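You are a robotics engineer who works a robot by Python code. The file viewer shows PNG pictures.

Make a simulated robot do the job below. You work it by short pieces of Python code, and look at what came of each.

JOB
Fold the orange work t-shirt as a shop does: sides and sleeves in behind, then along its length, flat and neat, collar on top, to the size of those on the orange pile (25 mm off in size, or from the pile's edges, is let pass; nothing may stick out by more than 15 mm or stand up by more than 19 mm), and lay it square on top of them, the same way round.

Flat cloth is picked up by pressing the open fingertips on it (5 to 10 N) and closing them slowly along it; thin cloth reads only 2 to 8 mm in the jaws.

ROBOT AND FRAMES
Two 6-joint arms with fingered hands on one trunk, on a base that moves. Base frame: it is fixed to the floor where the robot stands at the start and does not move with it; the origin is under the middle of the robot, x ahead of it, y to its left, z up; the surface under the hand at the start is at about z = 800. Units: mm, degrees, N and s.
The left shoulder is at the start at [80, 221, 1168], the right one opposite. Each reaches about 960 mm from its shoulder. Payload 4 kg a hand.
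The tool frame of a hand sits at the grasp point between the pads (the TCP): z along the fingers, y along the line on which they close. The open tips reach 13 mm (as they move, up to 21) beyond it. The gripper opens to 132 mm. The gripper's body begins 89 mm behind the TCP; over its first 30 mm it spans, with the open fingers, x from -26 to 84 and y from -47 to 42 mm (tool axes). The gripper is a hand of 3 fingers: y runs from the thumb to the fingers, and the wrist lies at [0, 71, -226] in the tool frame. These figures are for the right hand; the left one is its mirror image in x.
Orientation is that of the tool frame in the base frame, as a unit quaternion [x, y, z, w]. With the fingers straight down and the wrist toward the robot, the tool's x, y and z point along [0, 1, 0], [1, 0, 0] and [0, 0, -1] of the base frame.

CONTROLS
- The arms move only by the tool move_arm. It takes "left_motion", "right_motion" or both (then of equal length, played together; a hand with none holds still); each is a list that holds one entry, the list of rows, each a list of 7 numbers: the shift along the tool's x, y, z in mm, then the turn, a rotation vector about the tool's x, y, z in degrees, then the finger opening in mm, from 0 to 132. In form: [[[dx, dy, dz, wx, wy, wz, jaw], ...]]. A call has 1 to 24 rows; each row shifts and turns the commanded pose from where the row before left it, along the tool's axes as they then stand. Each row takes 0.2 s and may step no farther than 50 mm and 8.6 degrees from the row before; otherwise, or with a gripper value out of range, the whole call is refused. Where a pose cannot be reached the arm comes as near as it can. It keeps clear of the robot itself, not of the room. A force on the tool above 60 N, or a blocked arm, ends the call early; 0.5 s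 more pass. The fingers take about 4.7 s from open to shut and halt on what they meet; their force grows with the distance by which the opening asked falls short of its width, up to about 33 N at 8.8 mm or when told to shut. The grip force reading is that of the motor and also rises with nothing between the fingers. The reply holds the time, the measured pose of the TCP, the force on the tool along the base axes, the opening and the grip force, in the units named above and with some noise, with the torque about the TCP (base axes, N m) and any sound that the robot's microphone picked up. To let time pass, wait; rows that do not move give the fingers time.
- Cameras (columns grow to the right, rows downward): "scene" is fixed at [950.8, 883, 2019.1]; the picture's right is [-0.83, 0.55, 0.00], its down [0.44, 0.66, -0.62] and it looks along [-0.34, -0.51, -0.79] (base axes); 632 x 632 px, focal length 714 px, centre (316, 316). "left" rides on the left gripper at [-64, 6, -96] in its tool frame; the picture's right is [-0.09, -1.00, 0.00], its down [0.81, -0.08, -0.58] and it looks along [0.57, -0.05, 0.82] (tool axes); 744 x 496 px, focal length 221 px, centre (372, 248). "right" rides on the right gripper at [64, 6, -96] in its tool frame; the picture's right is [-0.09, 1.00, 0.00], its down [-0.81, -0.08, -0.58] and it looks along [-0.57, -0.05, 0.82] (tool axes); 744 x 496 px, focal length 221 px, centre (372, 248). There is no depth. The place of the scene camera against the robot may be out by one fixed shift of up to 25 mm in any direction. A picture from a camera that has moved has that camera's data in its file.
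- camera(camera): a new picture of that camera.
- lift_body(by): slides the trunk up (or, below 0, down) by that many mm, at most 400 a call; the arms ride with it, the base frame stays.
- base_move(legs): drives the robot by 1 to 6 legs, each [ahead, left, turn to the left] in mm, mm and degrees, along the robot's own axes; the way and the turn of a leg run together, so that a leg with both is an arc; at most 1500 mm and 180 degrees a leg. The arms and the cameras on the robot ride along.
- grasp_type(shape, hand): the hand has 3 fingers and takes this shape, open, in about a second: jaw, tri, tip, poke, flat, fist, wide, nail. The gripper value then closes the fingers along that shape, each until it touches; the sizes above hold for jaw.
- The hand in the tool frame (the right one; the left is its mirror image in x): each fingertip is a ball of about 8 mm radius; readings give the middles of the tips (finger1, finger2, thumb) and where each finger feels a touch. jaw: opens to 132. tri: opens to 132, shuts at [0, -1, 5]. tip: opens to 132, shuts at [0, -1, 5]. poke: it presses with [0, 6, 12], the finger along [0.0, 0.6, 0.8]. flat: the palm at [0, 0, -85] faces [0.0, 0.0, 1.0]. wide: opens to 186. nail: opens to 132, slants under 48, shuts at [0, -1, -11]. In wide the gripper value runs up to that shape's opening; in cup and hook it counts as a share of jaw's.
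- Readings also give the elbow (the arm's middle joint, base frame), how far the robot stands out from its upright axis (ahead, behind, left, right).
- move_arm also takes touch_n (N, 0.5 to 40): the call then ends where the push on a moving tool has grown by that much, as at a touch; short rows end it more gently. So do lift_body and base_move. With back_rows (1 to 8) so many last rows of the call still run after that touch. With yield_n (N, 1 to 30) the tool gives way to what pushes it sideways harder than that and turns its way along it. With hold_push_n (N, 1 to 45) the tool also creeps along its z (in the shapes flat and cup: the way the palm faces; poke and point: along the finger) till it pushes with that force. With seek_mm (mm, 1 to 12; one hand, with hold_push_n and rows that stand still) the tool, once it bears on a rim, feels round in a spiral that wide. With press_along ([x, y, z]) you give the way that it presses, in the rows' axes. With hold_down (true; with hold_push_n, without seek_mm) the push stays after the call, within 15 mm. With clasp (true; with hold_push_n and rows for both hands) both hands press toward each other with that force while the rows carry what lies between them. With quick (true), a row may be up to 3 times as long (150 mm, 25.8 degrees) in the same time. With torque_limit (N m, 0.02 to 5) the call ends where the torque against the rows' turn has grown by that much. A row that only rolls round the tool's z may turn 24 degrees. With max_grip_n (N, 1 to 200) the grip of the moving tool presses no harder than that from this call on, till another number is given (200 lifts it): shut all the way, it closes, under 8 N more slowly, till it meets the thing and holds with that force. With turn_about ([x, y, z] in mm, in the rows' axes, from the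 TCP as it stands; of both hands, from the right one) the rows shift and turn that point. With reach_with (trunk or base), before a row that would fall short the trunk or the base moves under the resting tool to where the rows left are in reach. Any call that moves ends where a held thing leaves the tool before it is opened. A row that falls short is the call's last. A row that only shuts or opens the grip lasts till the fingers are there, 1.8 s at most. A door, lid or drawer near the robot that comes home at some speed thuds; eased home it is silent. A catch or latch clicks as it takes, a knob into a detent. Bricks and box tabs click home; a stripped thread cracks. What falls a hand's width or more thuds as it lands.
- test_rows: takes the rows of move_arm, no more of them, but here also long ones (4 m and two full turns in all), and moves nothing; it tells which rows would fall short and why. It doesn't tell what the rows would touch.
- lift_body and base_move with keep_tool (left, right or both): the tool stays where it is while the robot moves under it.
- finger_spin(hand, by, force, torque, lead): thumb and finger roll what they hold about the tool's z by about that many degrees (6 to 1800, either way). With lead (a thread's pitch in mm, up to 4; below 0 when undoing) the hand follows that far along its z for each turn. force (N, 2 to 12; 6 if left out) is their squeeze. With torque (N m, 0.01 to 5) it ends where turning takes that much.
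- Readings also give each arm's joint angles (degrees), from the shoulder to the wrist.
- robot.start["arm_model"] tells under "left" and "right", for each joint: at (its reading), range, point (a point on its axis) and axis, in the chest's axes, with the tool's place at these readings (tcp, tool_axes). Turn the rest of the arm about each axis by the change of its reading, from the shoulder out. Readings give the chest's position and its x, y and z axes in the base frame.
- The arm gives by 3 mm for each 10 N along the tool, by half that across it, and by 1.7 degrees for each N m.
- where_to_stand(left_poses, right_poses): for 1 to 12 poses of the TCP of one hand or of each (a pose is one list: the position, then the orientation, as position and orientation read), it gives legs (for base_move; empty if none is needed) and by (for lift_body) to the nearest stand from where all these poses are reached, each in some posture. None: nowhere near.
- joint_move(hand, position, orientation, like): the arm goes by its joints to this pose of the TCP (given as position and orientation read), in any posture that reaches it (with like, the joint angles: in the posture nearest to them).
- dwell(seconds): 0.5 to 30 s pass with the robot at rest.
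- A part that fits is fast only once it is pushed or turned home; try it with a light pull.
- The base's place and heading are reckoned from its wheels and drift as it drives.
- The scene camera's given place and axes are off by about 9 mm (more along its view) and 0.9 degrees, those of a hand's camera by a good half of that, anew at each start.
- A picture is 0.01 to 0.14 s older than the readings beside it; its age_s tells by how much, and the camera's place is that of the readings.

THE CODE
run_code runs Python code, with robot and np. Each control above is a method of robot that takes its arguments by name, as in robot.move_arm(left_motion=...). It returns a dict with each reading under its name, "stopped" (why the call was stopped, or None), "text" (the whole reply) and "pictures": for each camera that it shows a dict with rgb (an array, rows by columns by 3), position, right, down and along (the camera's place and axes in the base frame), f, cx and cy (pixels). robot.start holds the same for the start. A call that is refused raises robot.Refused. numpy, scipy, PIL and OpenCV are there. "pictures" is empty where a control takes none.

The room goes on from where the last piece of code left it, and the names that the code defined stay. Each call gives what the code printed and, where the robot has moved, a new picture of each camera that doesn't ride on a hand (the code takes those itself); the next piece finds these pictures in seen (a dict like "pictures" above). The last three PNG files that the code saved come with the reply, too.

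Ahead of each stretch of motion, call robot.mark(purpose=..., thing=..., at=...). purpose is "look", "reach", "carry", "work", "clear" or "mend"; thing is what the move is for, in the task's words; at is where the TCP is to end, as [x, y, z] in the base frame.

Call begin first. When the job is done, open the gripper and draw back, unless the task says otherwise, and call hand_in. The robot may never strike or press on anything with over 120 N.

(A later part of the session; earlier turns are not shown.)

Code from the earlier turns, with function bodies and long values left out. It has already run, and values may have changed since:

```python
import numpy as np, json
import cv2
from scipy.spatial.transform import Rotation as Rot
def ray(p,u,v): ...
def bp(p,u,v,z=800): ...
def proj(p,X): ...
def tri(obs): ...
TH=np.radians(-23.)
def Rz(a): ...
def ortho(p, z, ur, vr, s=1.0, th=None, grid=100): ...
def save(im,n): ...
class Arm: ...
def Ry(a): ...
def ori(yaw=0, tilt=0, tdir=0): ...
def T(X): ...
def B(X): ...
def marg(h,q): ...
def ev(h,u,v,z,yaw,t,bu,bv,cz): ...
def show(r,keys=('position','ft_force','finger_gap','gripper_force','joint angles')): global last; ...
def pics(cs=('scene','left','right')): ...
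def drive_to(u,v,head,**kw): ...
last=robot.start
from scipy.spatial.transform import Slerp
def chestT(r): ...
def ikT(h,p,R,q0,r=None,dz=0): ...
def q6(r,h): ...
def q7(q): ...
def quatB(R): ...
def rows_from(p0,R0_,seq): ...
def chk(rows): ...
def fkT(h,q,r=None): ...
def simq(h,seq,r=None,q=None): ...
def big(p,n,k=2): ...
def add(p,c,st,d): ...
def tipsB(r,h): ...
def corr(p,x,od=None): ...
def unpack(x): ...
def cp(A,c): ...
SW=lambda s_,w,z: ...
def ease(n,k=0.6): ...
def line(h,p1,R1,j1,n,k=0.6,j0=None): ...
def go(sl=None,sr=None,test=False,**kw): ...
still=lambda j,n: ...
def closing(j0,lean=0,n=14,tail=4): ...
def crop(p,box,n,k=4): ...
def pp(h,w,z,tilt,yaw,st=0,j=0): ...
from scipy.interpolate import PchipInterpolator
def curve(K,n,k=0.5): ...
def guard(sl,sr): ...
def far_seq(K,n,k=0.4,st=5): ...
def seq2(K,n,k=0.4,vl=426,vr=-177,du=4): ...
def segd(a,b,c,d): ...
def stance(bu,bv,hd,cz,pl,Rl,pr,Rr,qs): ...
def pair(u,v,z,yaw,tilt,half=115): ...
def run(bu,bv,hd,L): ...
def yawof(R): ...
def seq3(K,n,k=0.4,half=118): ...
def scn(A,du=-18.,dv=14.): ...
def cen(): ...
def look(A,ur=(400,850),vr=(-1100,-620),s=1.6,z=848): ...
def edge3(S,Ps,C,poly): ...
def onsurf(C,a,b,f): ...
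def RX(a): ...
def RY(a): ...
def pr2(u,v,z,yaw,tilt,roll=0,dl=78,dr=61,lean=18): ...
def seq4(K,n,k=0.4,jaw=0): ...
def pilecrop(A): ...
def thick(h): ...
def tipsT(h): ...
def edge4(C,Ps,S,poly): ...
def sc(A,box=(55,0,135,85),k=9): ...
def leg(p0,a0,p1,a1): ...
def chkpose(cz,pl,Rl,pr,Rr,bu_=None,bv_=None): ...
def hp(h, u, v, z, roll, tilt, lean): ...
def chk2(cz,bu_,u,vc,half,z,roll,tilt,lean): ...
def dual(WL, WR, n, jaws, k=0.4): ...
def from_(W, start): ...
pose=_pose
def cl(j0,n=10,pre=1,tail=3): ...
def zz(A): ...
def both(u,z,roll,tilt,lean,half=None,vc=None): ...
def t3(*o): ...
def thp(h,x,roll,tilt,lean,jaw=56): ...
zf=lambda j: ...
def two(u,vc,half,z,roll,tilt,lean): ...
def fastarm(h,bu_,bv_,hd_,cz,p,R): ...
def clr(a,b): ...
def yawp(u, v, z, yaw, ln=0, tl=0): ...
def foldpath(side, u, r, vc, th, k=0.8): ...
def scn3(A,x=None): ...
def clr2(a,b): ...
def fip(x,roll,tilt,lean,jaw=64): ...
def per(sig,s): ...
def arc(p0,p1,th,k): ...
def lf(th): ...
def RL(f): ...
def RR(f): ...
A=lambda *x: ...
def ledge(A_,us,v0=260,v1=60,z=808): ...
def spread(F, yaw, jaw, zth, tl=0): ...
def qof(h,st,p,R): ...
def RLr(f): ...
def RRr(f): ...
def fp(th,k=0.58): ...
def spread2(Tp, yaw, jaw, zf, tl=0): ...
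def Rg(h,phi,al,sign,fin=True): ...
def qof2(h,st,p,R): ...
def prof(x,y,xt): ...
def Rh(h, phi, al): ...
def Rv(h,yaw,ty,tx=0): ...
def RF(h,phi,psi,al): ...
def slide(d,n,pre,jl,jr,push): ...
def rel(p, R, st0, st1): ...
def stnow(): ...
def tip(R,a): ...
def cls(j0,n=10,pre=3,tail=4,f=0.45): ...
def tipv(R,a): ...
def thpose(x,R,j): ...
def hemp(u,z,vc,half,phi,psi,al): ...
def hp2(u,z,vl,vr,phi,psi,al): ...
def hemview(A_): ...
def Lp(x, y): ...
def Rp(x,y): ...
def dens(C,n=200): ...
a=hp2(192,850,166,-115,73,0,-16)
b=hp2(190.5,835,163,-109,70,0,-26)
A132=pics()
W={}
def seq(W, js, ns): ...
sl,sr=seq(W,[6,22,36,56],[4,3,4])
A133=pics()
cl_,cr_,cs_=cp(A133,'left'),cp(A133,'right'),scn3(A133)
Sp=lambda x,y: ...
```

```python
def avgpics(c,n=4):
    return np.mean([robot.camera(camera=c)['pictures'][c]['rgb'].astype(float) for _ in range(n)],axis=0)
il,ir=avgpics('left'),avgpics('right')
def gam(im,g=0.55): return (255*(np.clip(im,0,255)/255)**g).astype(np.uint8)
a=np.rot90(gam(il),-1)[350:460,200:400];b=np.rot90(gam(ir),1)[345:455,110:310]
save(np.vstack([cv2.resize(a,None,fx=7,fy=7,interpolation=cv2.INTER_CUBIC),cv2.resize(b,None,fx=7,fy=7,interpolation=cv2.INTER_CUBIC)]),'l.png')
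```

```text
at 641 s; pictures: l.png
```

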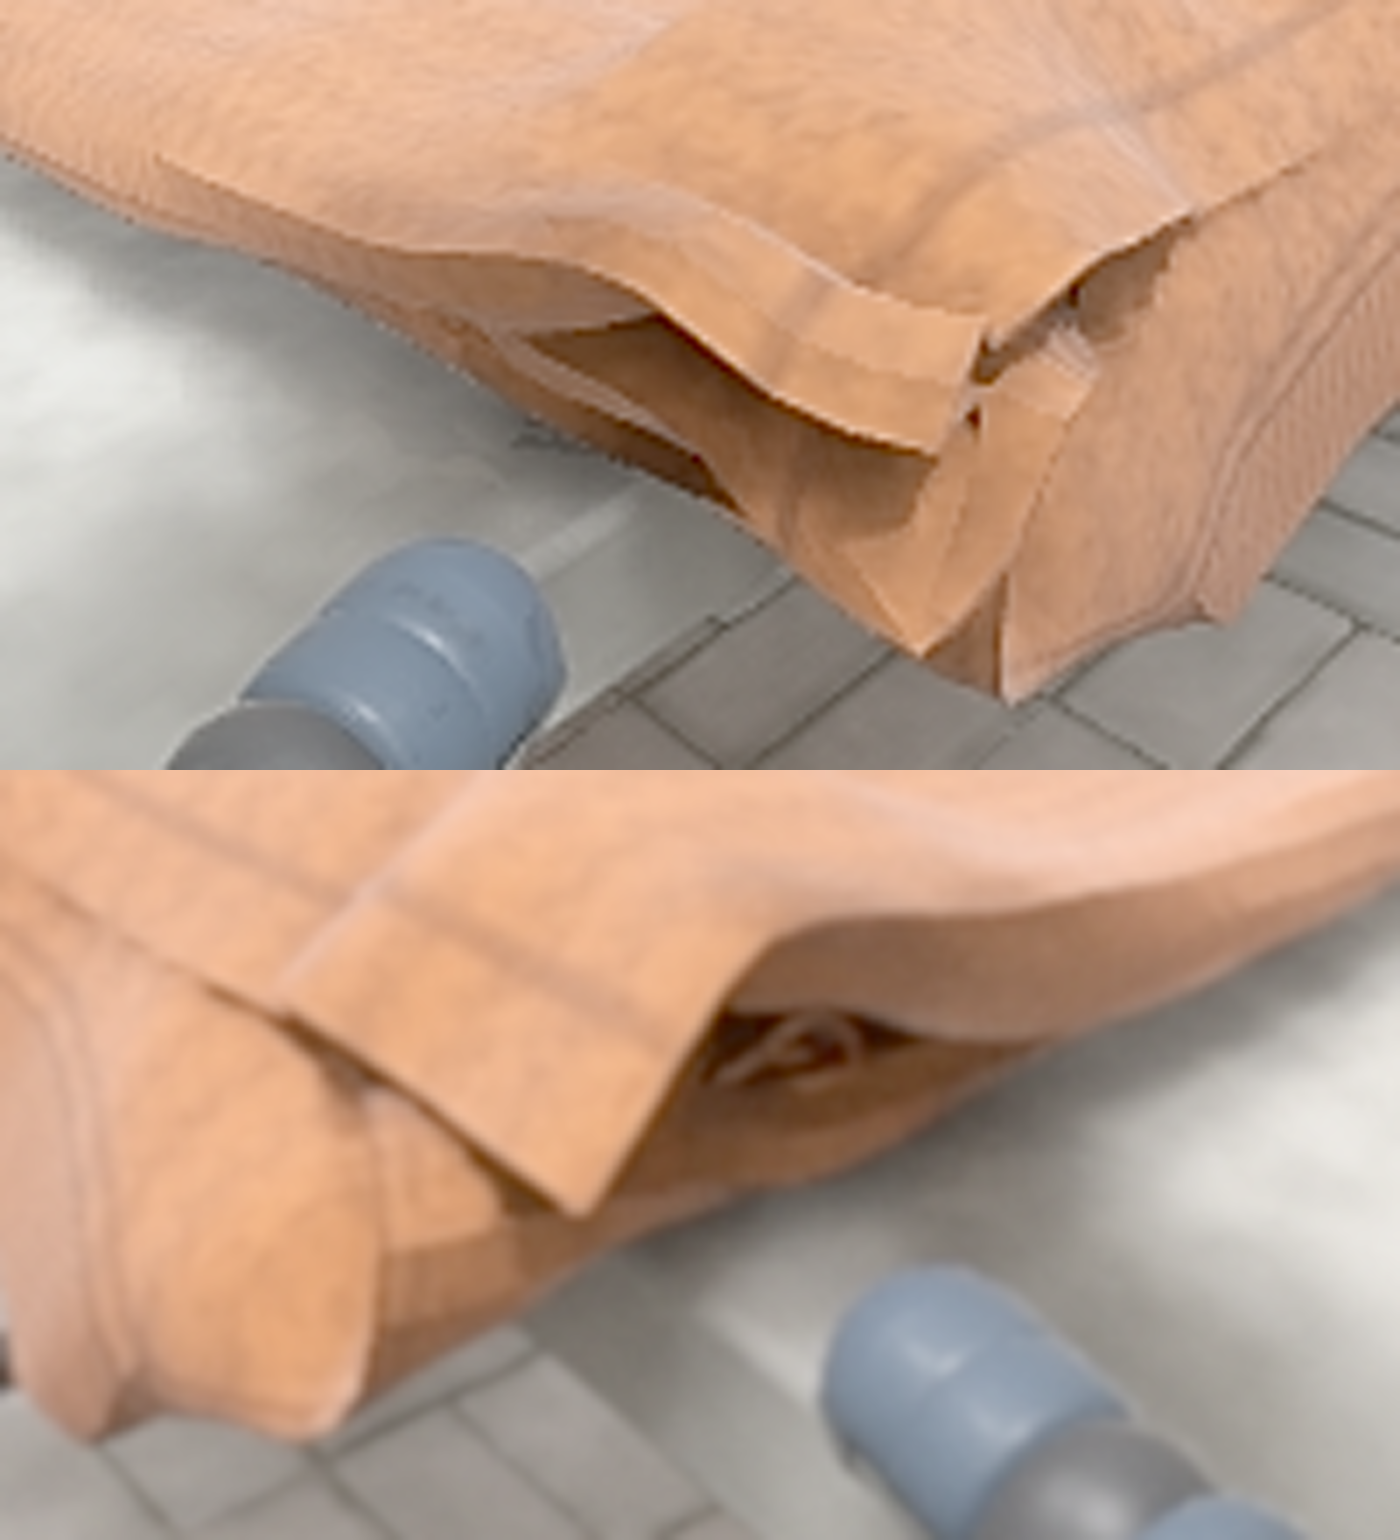

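```python
def plane_view(p,axis,val,ar,zr,s=3,g=10):
    # vertical plane picture; axis 'u': plane u=val (left = +v); axis 'v': plane v=val (right = +u)
    zs=np.arange(zr[1],zr[0],-1/s);as_=np.arange(ar[1],ar[0],-1/s) if axis=='u' else np.arange(ar[0],ar[1],1/s)
    Aa,Z=np.meshgrid(as_,zs)
    X=np.stack([np.full_like(Z,val),Aa,Z] if axis=='u' else [Aa,np.full_like(Z,val),Z],-1)@Rz(TH).T
    q=proj(p,X).astype(np.float32)-0.5;im=cv2.remap(p['rgb'],q[...,0],q[...,1],cv2.INTER_CUBIC);ov=im.copy()
    for z in range(int(np.ceil(zr[0]/g))*g,zr[1],g):
        y=int((zr[1]-z)*s);cv2.line(ov,(0,y),(im.shape[1],y),(0,255,255),1)
        for o in(im,ov): cv2.putText(o,str(z),(2,y-2),0,0.4,(0,0,255),1)
    for a in range(int(np.ceil(ar[0]/50))*50,ar[1],50):
        x=int(((ar[1]-a) if axis=='u' else a-ar[0])*s);cv2.line(ov,(x,0),(x,im.shape[0]),(0,255,255),1)
        for o in(im,ov): cv2.putText(o,str(a),(x+2,12),0,0.4,(0,0,255),1)
    return cv2.addWeighted(im,0.7,ov,0.3,0)
save(np.vstack([plane_view(cl_,'u',476,(-150,210),(790,860)),plane_view(cr_,'u',476,(-150,210),(790,860)),plane_view(cl_,'u',215,(-150,210),(790,860)),plane_view(cr_,'u',215,(-150,210),(790,860))]),'l.png')
save(np.vstack([plane_view(cs_,'v',172,(150,510),(790,860)),plane_view(cl_,'v',172,(150,510),(790,860)),plane_view(cr_,'v',-118,(150,510),(790,860)),plane_view(cl_,'v',-105,(150,510),(790,860))]),'o.png')
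```

```text
at 641 s; pictures: l.png, o.png
```

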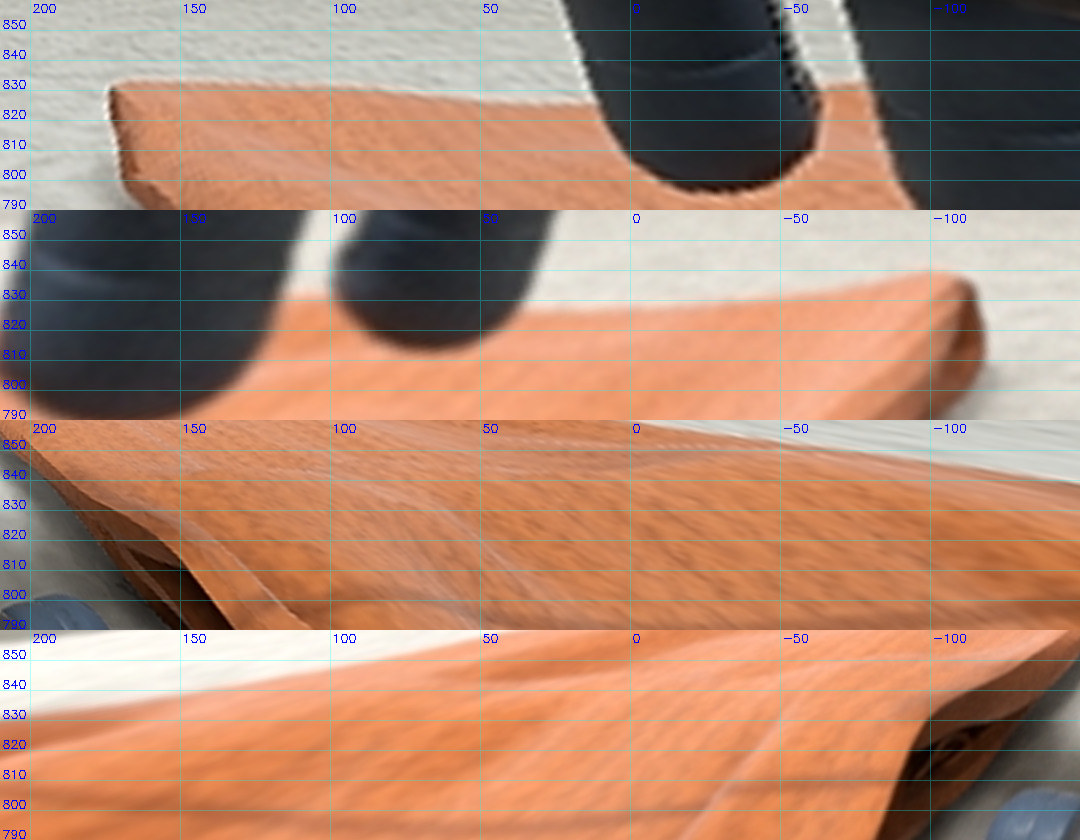

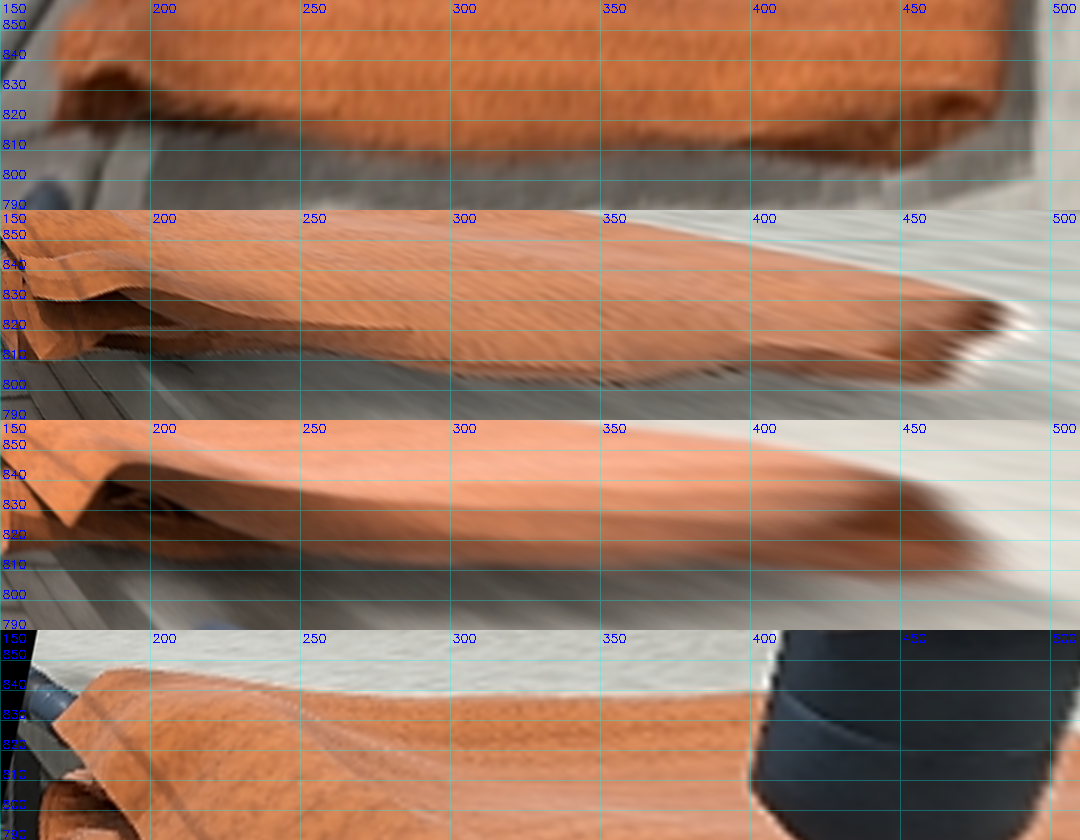

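```python
robot.mark(purpose='reach',thing='orange work t-shirt: shoulder corners',at=B(A(197,122,826)).tolist())
W={}
for h,s,ue,ve in(('left',1,201,162),('right',-1,192.5,-108)):
    R=RF(h,64,0,-24)
    W[h]=[thpose((ue-16,ve+s*30,790),RF(h,67,0,-26),72),thpose((ue-14,ve+s*12,779),R,84),thpose((ue-13,ve-s*10,779),R,84)]
sl,sr=seq(W,[55,72,84,84],[4,3,4])
for h,S_ in(('left',sl),('right',sr)): print(qof(h,stnow(),*S_[-1][:2]))
if guard(sl,sr): go(sl,sr)
A134=pics()
def hv2(A_,n='l.png'):
    a=np.rot90(A_['left']['rgb'],-1)[230:560,100:496];b=np.rot90(A_['right']['rgb'],1)[230:560,0:396]
    save(cv2.resize(np.hstack([a,b]),None,fx=2.5,fy=2.5,interpolation=cv2.INTER_CUBIC),n)
hv2(A134)
for h in('left','right'): print(np.round(tipsT(h)))
```

```text
(29, [9.0, -13.0, 107.0, 25.0, -86.0, -71.0])
(27, [10.0, -12.0, 107.0, 25.0, -88.0, -74.0])
t 643.6 stopped None base [-225.7, 138.6, -24.3] chest [-224.3, 137.3, 1366.8]
  left T [194.8 137.  826.6] F [-1.   2.7 -0.5] gap 84.5 gf 0.1 q [8.7, -13.0, 0.0, 107.8, 24.7, -86.4, -71.6]
  right T [186.7 -82.9 827.2] F [-1.2 -0.4 -0.2] gap 85.1 gf 0.1 q [10.2, -12.5, 0.0, 107.4, 25.1, -87.9, -74.7]
[[195. 110. 870.]
 [217. 118. 870.]
 [188. 152. 779.]]
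[[187. -55. 869.]
 [209. -66. 871.]
 [180. -99. 779.]]
at 644 s; pictures: scene, l.png
```

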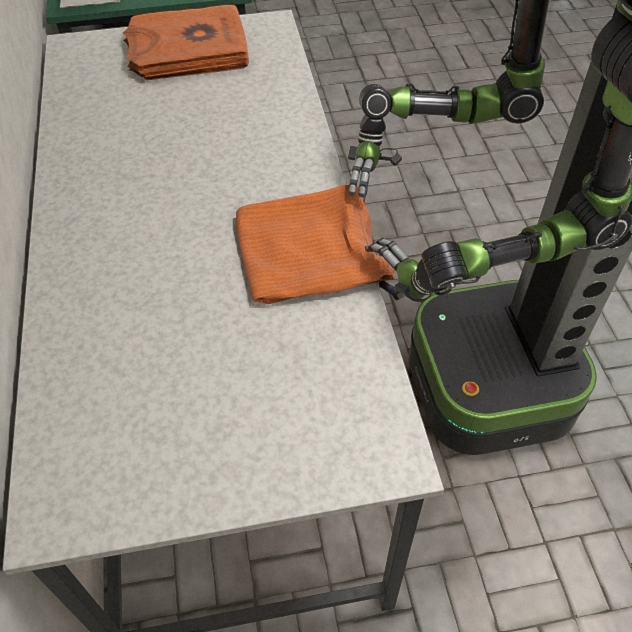

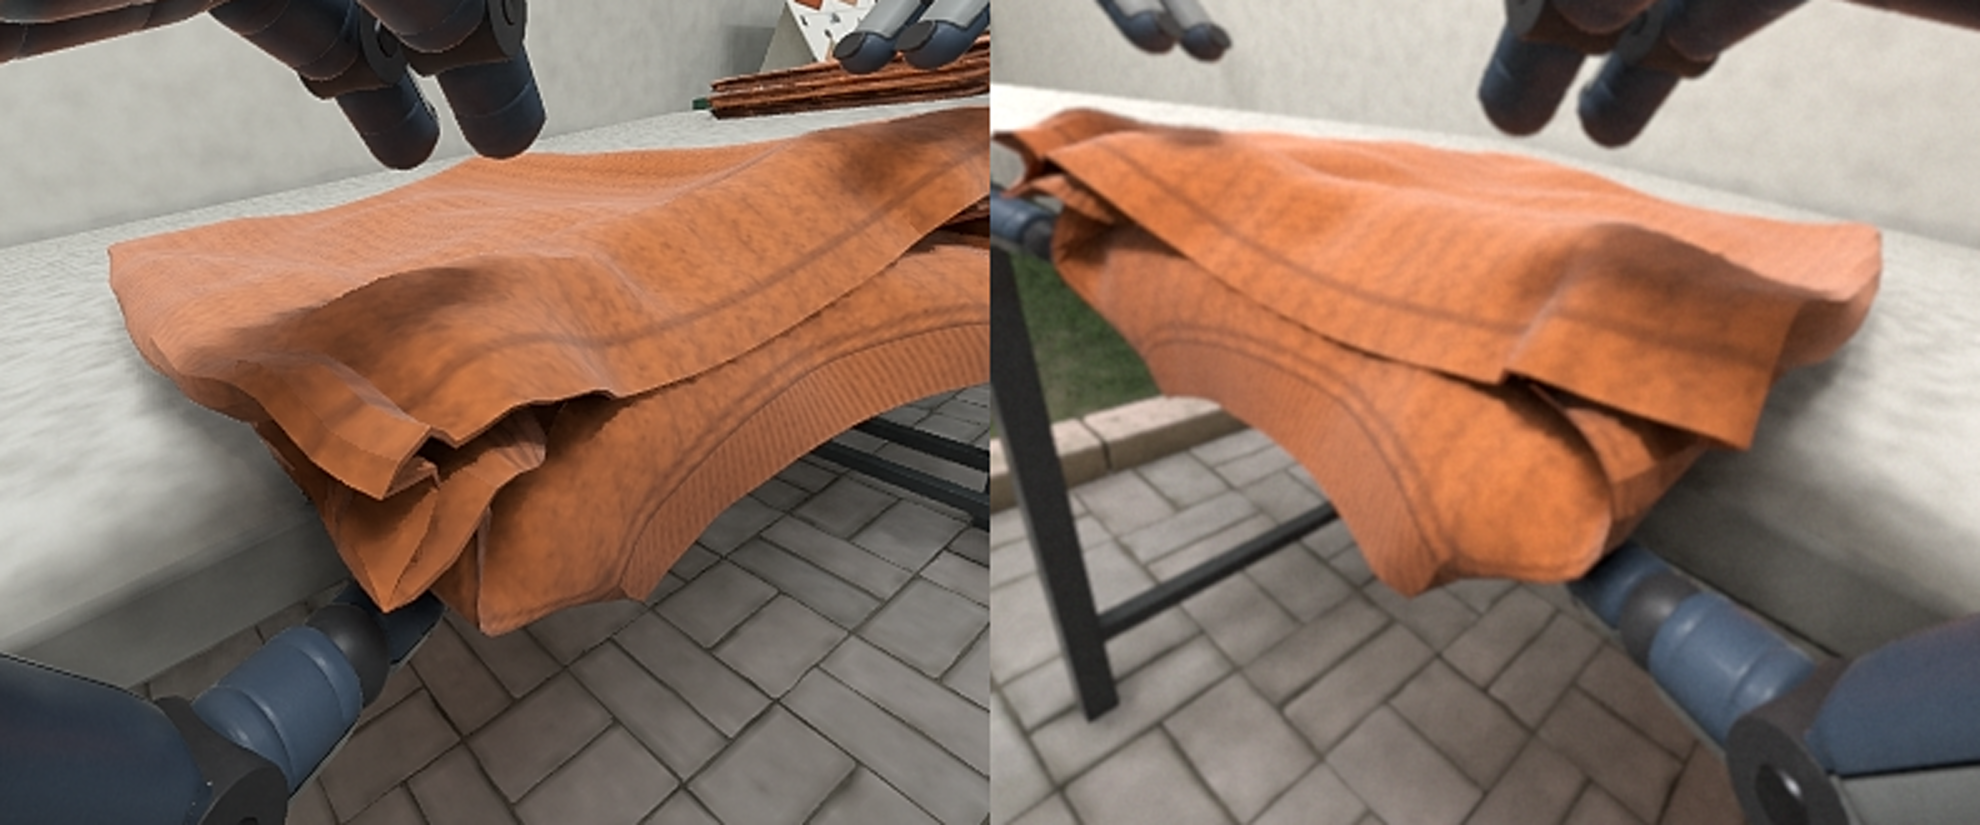

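```python
W={}
for h,s,ue,ve in(('left',1,200.5,160),('right',-1,193.5,-108)):
    R=RF(h,64,0,-24)
    W[h]=[thpose((ue-12.5,ve-s*26,784),R,82),thpose((ue-12.5,ve-s*39,799),R,76),thpose((ue-10,ve-s*42,815),RF(h,64,0,-22),68),thpose((ue+1,ve-s*38,817),RF(h,64,0,-20),62)]
sl,sr=seq(W,[84,82,76,68,62],[3,3,3,4])
if guard(sl,sr): go(sl,sr)
A135=pics();hv2(A135);crop(A135['scene'],(200,140,440,330),'s.png',5)
for h in('left','right'): print(np.round(tipsT(h)))
```

```text
t 646.8 stopped None base [-225.7, 138.6, -24.3] chest [-224.3, 137.2, 1366.8]
  left T [205.4 113.2 855.6] F [-1.8  2.8 -0.9] gap 61.9 gf 0.1 q [5.6, -12.5, 0.0, 110.1, 27.6, -86.1, -67.4]
  right T [198.6 -61.9 855.7] F [-1.4  0.2  0.8] gap 61.8 gf 0.0 q [7.8, -11.7, 0.0, 109.2, 28.8, -88.3, -71.4]
[[203.  91. 891.]
 [224. 102. 891.]
 [201. 122. 817.]]
[[196. -41. 890.]
 [217. -52. 890.]
 [194. -71. 817.]]
at 647 s; pictures: scene, l.png, s.png
```

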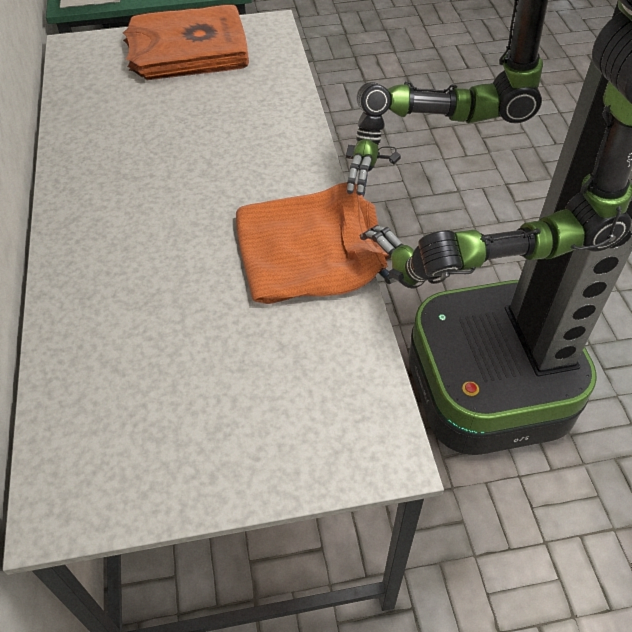

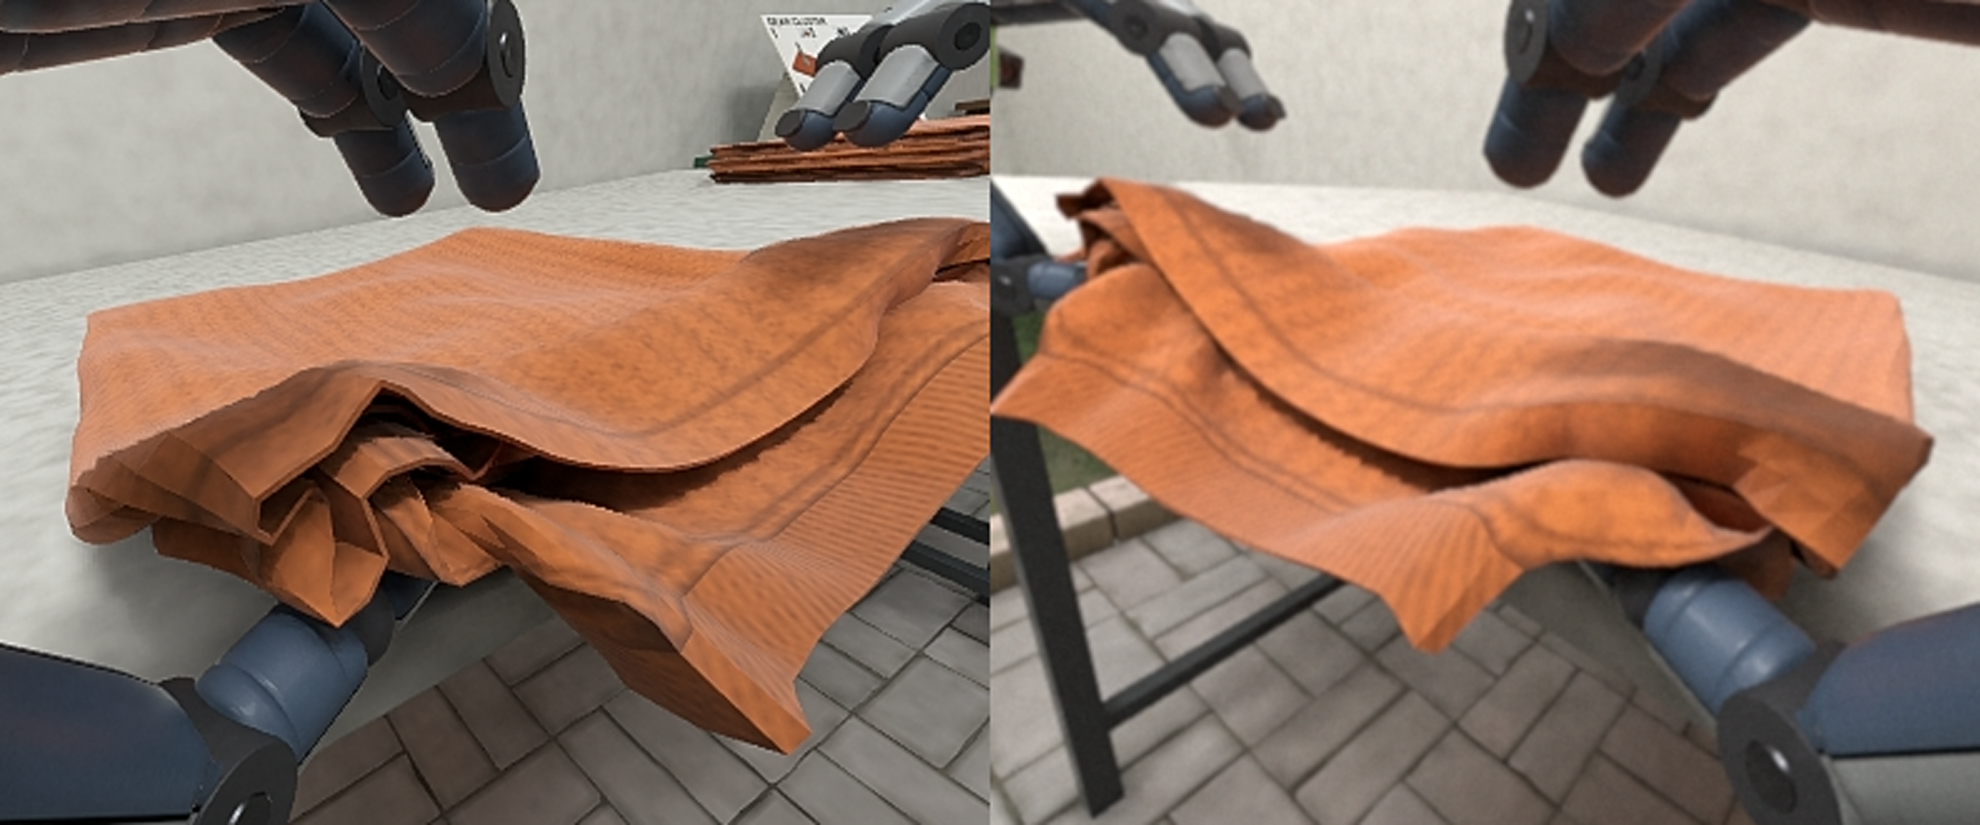

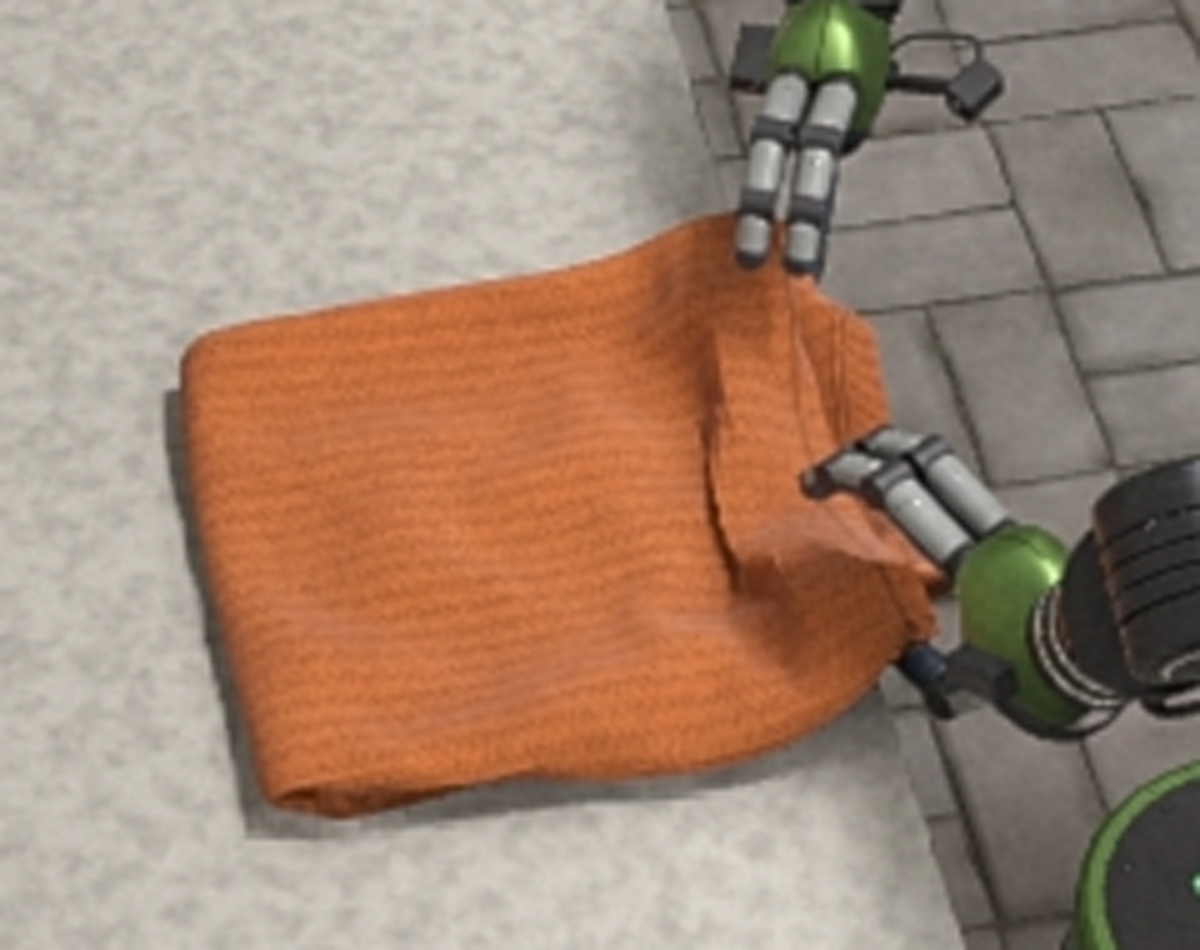

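```python
cl_,cr_,cs_=cp(A135,'left'),cp(A135,'right'),scn3(A135)
def L2(x,y): return (230+y/2.5, 496-(100+x/2.5))
def R2(x,y): return (744-(230+y/2.5), (x-990)/2.5)
def markpts(img,c,pts,col=(0,255,0)):
    for X in pts:
        q=proj(c,B(np.array(X))[None])[0];cv2.circle(img,(int(round(q[0]-.5)),int(round(q[1]-.5))),1,col,-1)
    return img
il=markpts(gam(A135['left']['rgb'].astype(float),.7),cl_,tipsT('left')+tipsT('right'));ir=markpts(gam(A135['right']['rgb'].astype(float),.7),cr_,tipsT('left')+tipsT('right'))
a=np.rot90(il,-1)[350:540,110:440];b=np.rot90(ir,1)[350:540,60:390]
save(np.vstack([cv2.resize(a,None,fx=4.5,fy=4.5,interpolation=cv2.INTER_CUBIC),cv2.resize(b,None,fx=4.5,fy=4.5,interpolation=cv2.INTER_CUBIC)]),'l.png')
print('L neck',t3((cl_,*L2(795,753)),(cr_,*R2(993,410))))
print('L collar seam',t3((cl_,*L2(690,640)),(cr_,*R2(1040,350))))
print('R neck',t3((cr_,*R2(1428,652)),(cs_,*Sp(878,335))))
print('L hem top',t3((cl_,*L2(382,380)),(cr_,*R2(1105,180))))
print('L hem corner',t3((cl_,*L2(258,500)),(cr_,*R2(1060,200))))
print('L hem corner',t3((cl_,*L2(268,543)),(cs_,*Sp(935,628))))
print(ledge(A135,range(200,480,20),260,60,812));print(ledge(A133,range(200,480,20),260,60,812))
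save(ortho(cs_,825,(100,540),(-190,240),2,grid=50),'o.png')
```

```text
L neck (array([143.5,  93.8, 805.1]), [array([-4.3,  4. ]), array([-1.3, -3. ])])
L collar seam (array([157.3,  98.9, 818.1]), [array([-2.6,  2. ]), array([-0.9, -1.6])])
R neck (array([148.8, -63.9, 816.5]), [array([-2.5, -5.1]), array([-0.7, -0.3])])
L hem top (array([191.5, 131.1, 862.9]), [array([-0.8,  0.2]), array([-0.4, -0.1])])
L hem corner (array([186.9, 156. , 852.7]), [array([-0.5,  0.1]), array([-0.2, -0.1])])
L hem corner (array([180.7, 156.9, 849.5]), [array([-0.7, -0.4]), array([0.1, 0.1])])
200:144.0 220:162.0 240:173.0 260:180.0 280:184.5 300:184.5 320:183.0 340:180.0 360:174.0 380:172.0 400:172.0 420:173.0 440:176.0 460:173.0
200:160.5 220:164.5 240:167.0 260:171.5 280:174.0 300:175.5 320:175.5 340:174.5 360:172.5 380:172.0 400:172.0 420:172.5 440:176.0 460:173.0
at 647 s; pictures: l.png, o.png
```

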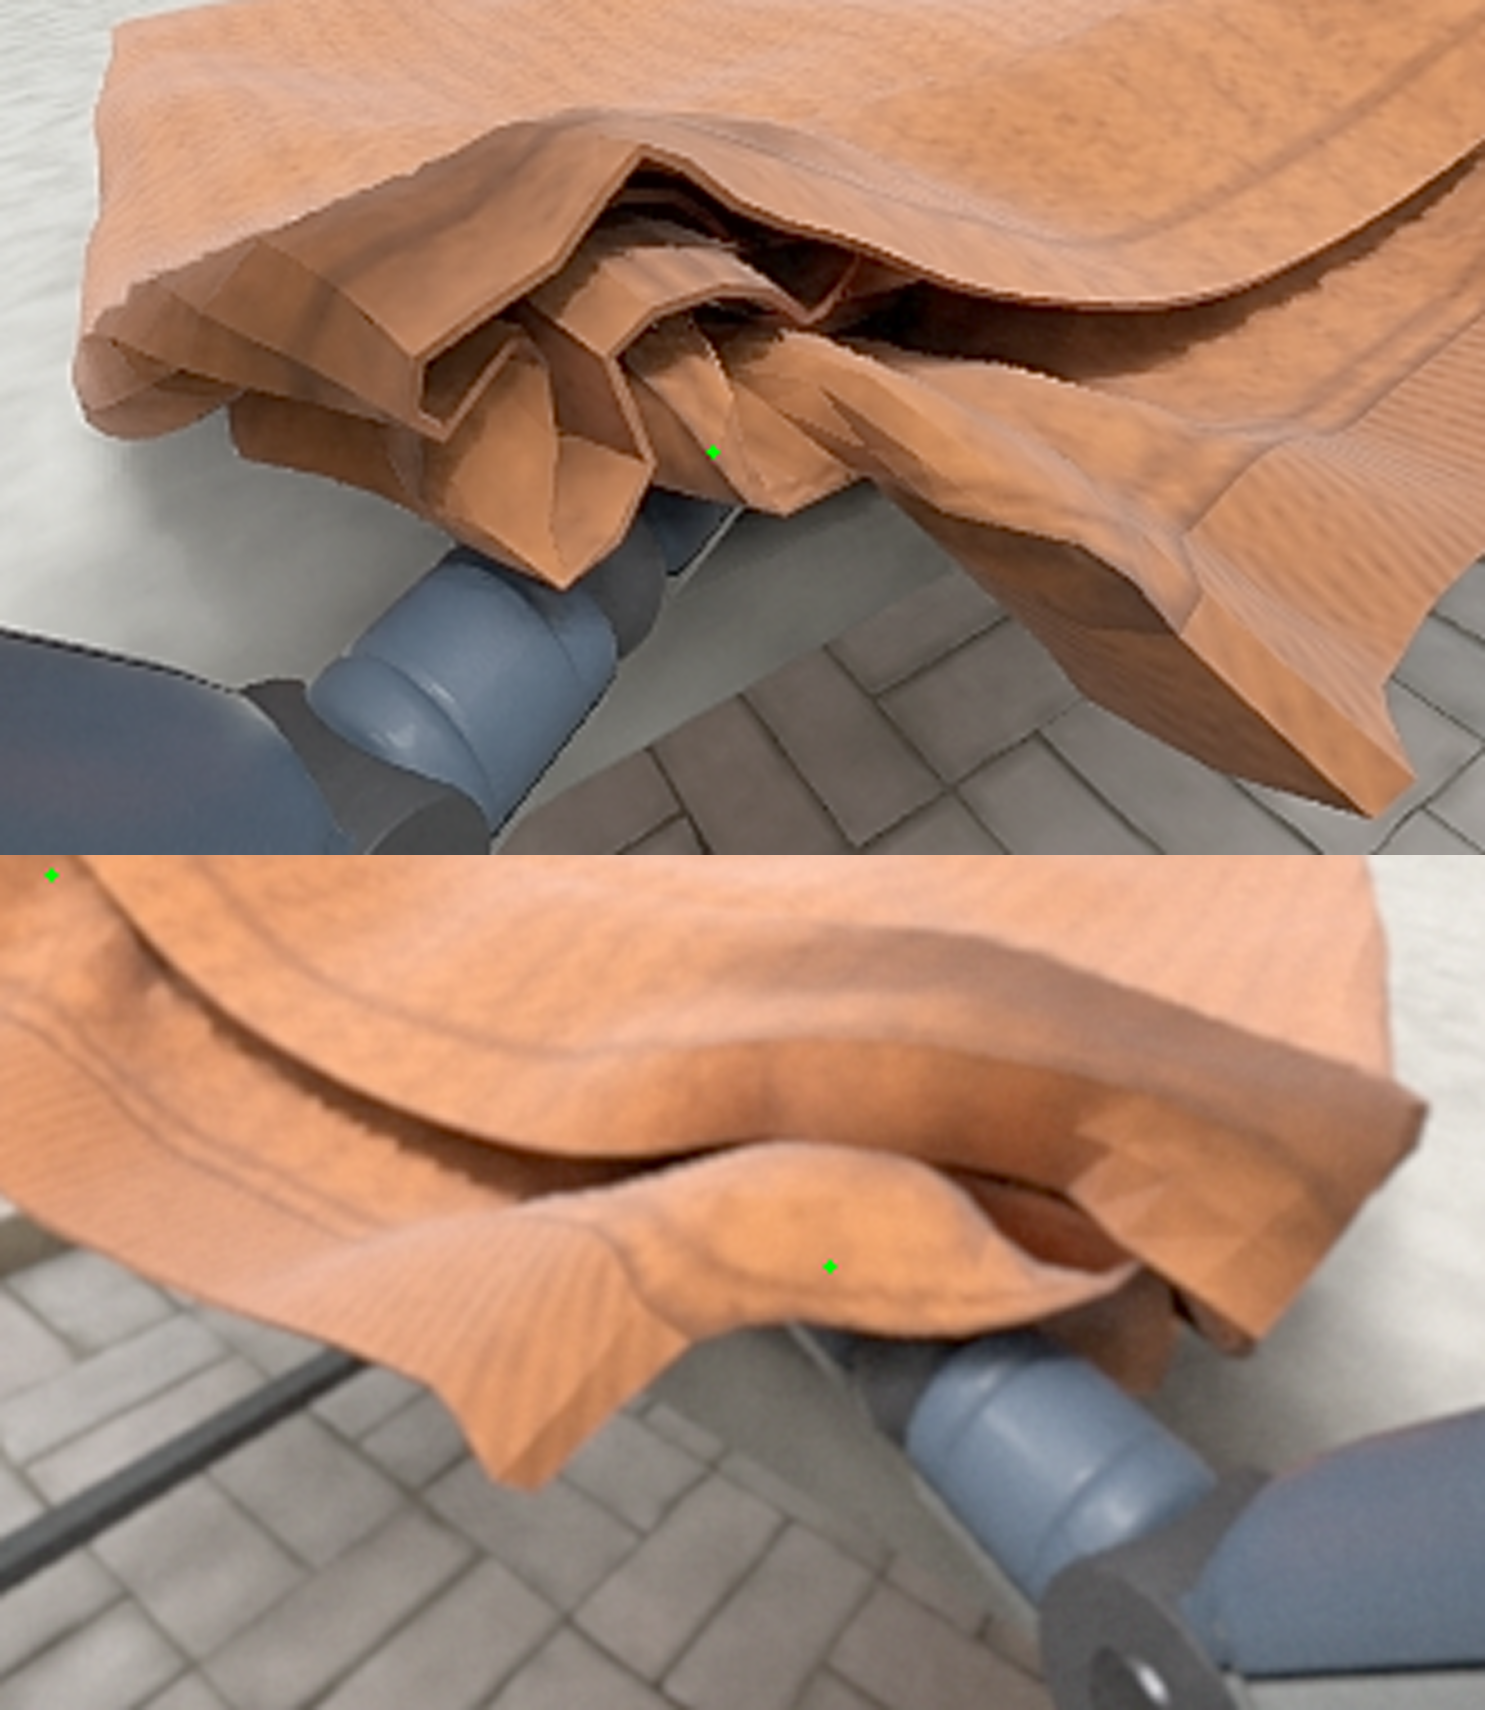

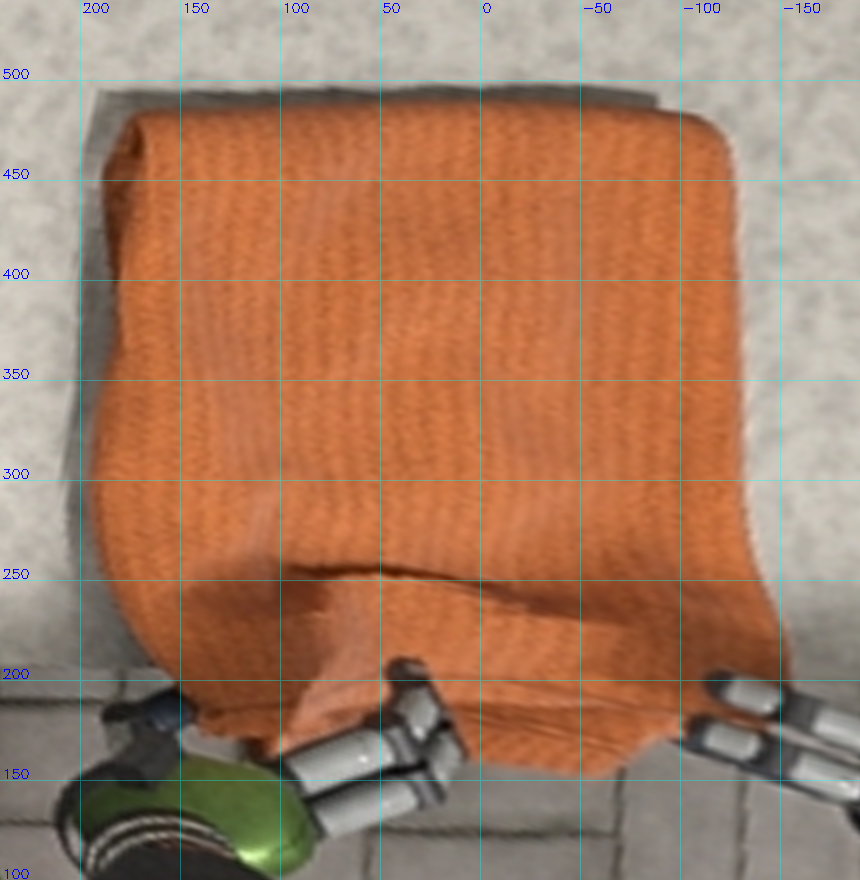

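```python
W={};JS={}
prm={'left':[(52,20,-12),(40,18,-12),(28,8,-18),(18,0,-25),(12,-2,-27)],'right':[(48,17,-10),(34,16,-10),(25,8,-18),(17,1,-25),(12,-2,-27)]}
for h,s in(('left',1),('right',-1)):
    th=tipsT(h)[2]+A(0,0,1);W[h]=[];JS[h]=[62]
    for j,ps,al in prm[h]:
        R=RF(h,64,ps,al);W[h].append(thpose(th,R,j));JS[h].append(j)
        print(h,j,(R[:,1]*(j+17)).round(1),qof(h,stnow(),*W[h][-1])[0])
sl,sr=seq(W,JS,[5,3,3,3,2])
for S_ in(sl,sr):
    p,R,j=S_[-1];S_+= [(p,R,6.),(p,R,0.),(p,R,0.),(p,R,0.)]
print(guard(sl,sr))
```

```text
left 52 [ 29.  -12.9  61.3] 15
left 40 [ 22.2 -10.7  51.4] 17
left 28 [ 12.  -12.5  41.5] 23
left 18 [  6.5 -13.3  31.7] 28
left 12 [  4.9 -11.8  26. ] 29
right 48 [23.4 10.1 59.8] 17
right 34 [17.6  8.  47.2] 18
right 25 [11.2 11.7 38.8] 22
right 17 [ 6.8 12.9 30.7] 25
right 12 [ 4.9 11.8 26. ] 28
True
at 647 s; pictures: scene
```

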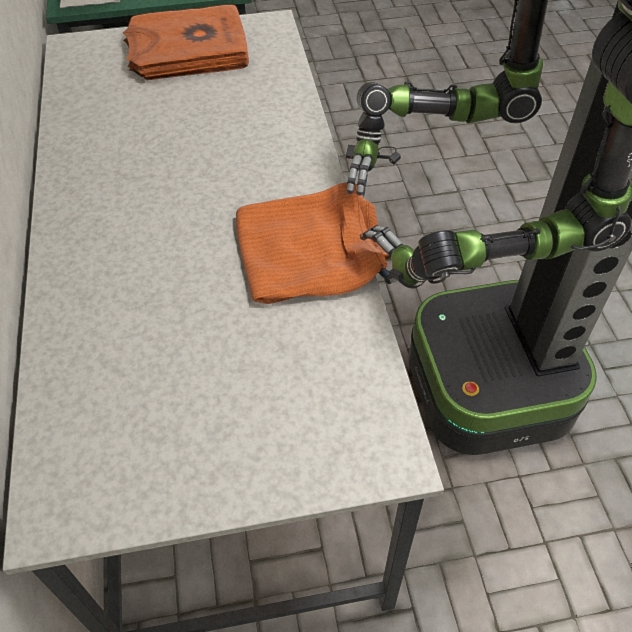

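```python
robot.mark(purpose='reach',thing='orange work t-shirt: pinch the shoulder corners',at=B(sl[-1][0]).tolist())
go(sl,sr)
A136=pics();hv2(A136);crop(A136['scene'],(200,140,440,330),'s.png',5)
for h in('left','right'): print(np.round(tipsT(h)),thick(h))
```

```text
t 651.4 stopped None base [-225.7, 138.6, -24.3] chest [-224.2, 137.2, 1366.8]
  left T [202.7 119.2 832.9] F [-1.1  2.4  0.2] gap 15.7 gf 32.9 q [3.7, -12.6, 0.0, 109.5, 21.3, -85.4, -66.5]
  right T [194.8 -68.  832.8] F [-1.2  0.8  0.9] gap 8.2 gf 33.4 q [5.7, -12.3, 0.0, 109.2, 21.9, -86.9, -70.5]
[[194. 107. 840.]
 [217. 118. 841.]
 [202. 122. 823.]] [(np.float64(-12.5), 7.8), (np.float64(12.5), 8.4)]
[[186. -57. 840.]
 [208. -68. 839.]
 [194. -70. 827.]] [(np.float64(12.0), 3.7), (np.float64(-11.7), 2.3)]
at 652 s; pictures: scene, l.png, s.png
```

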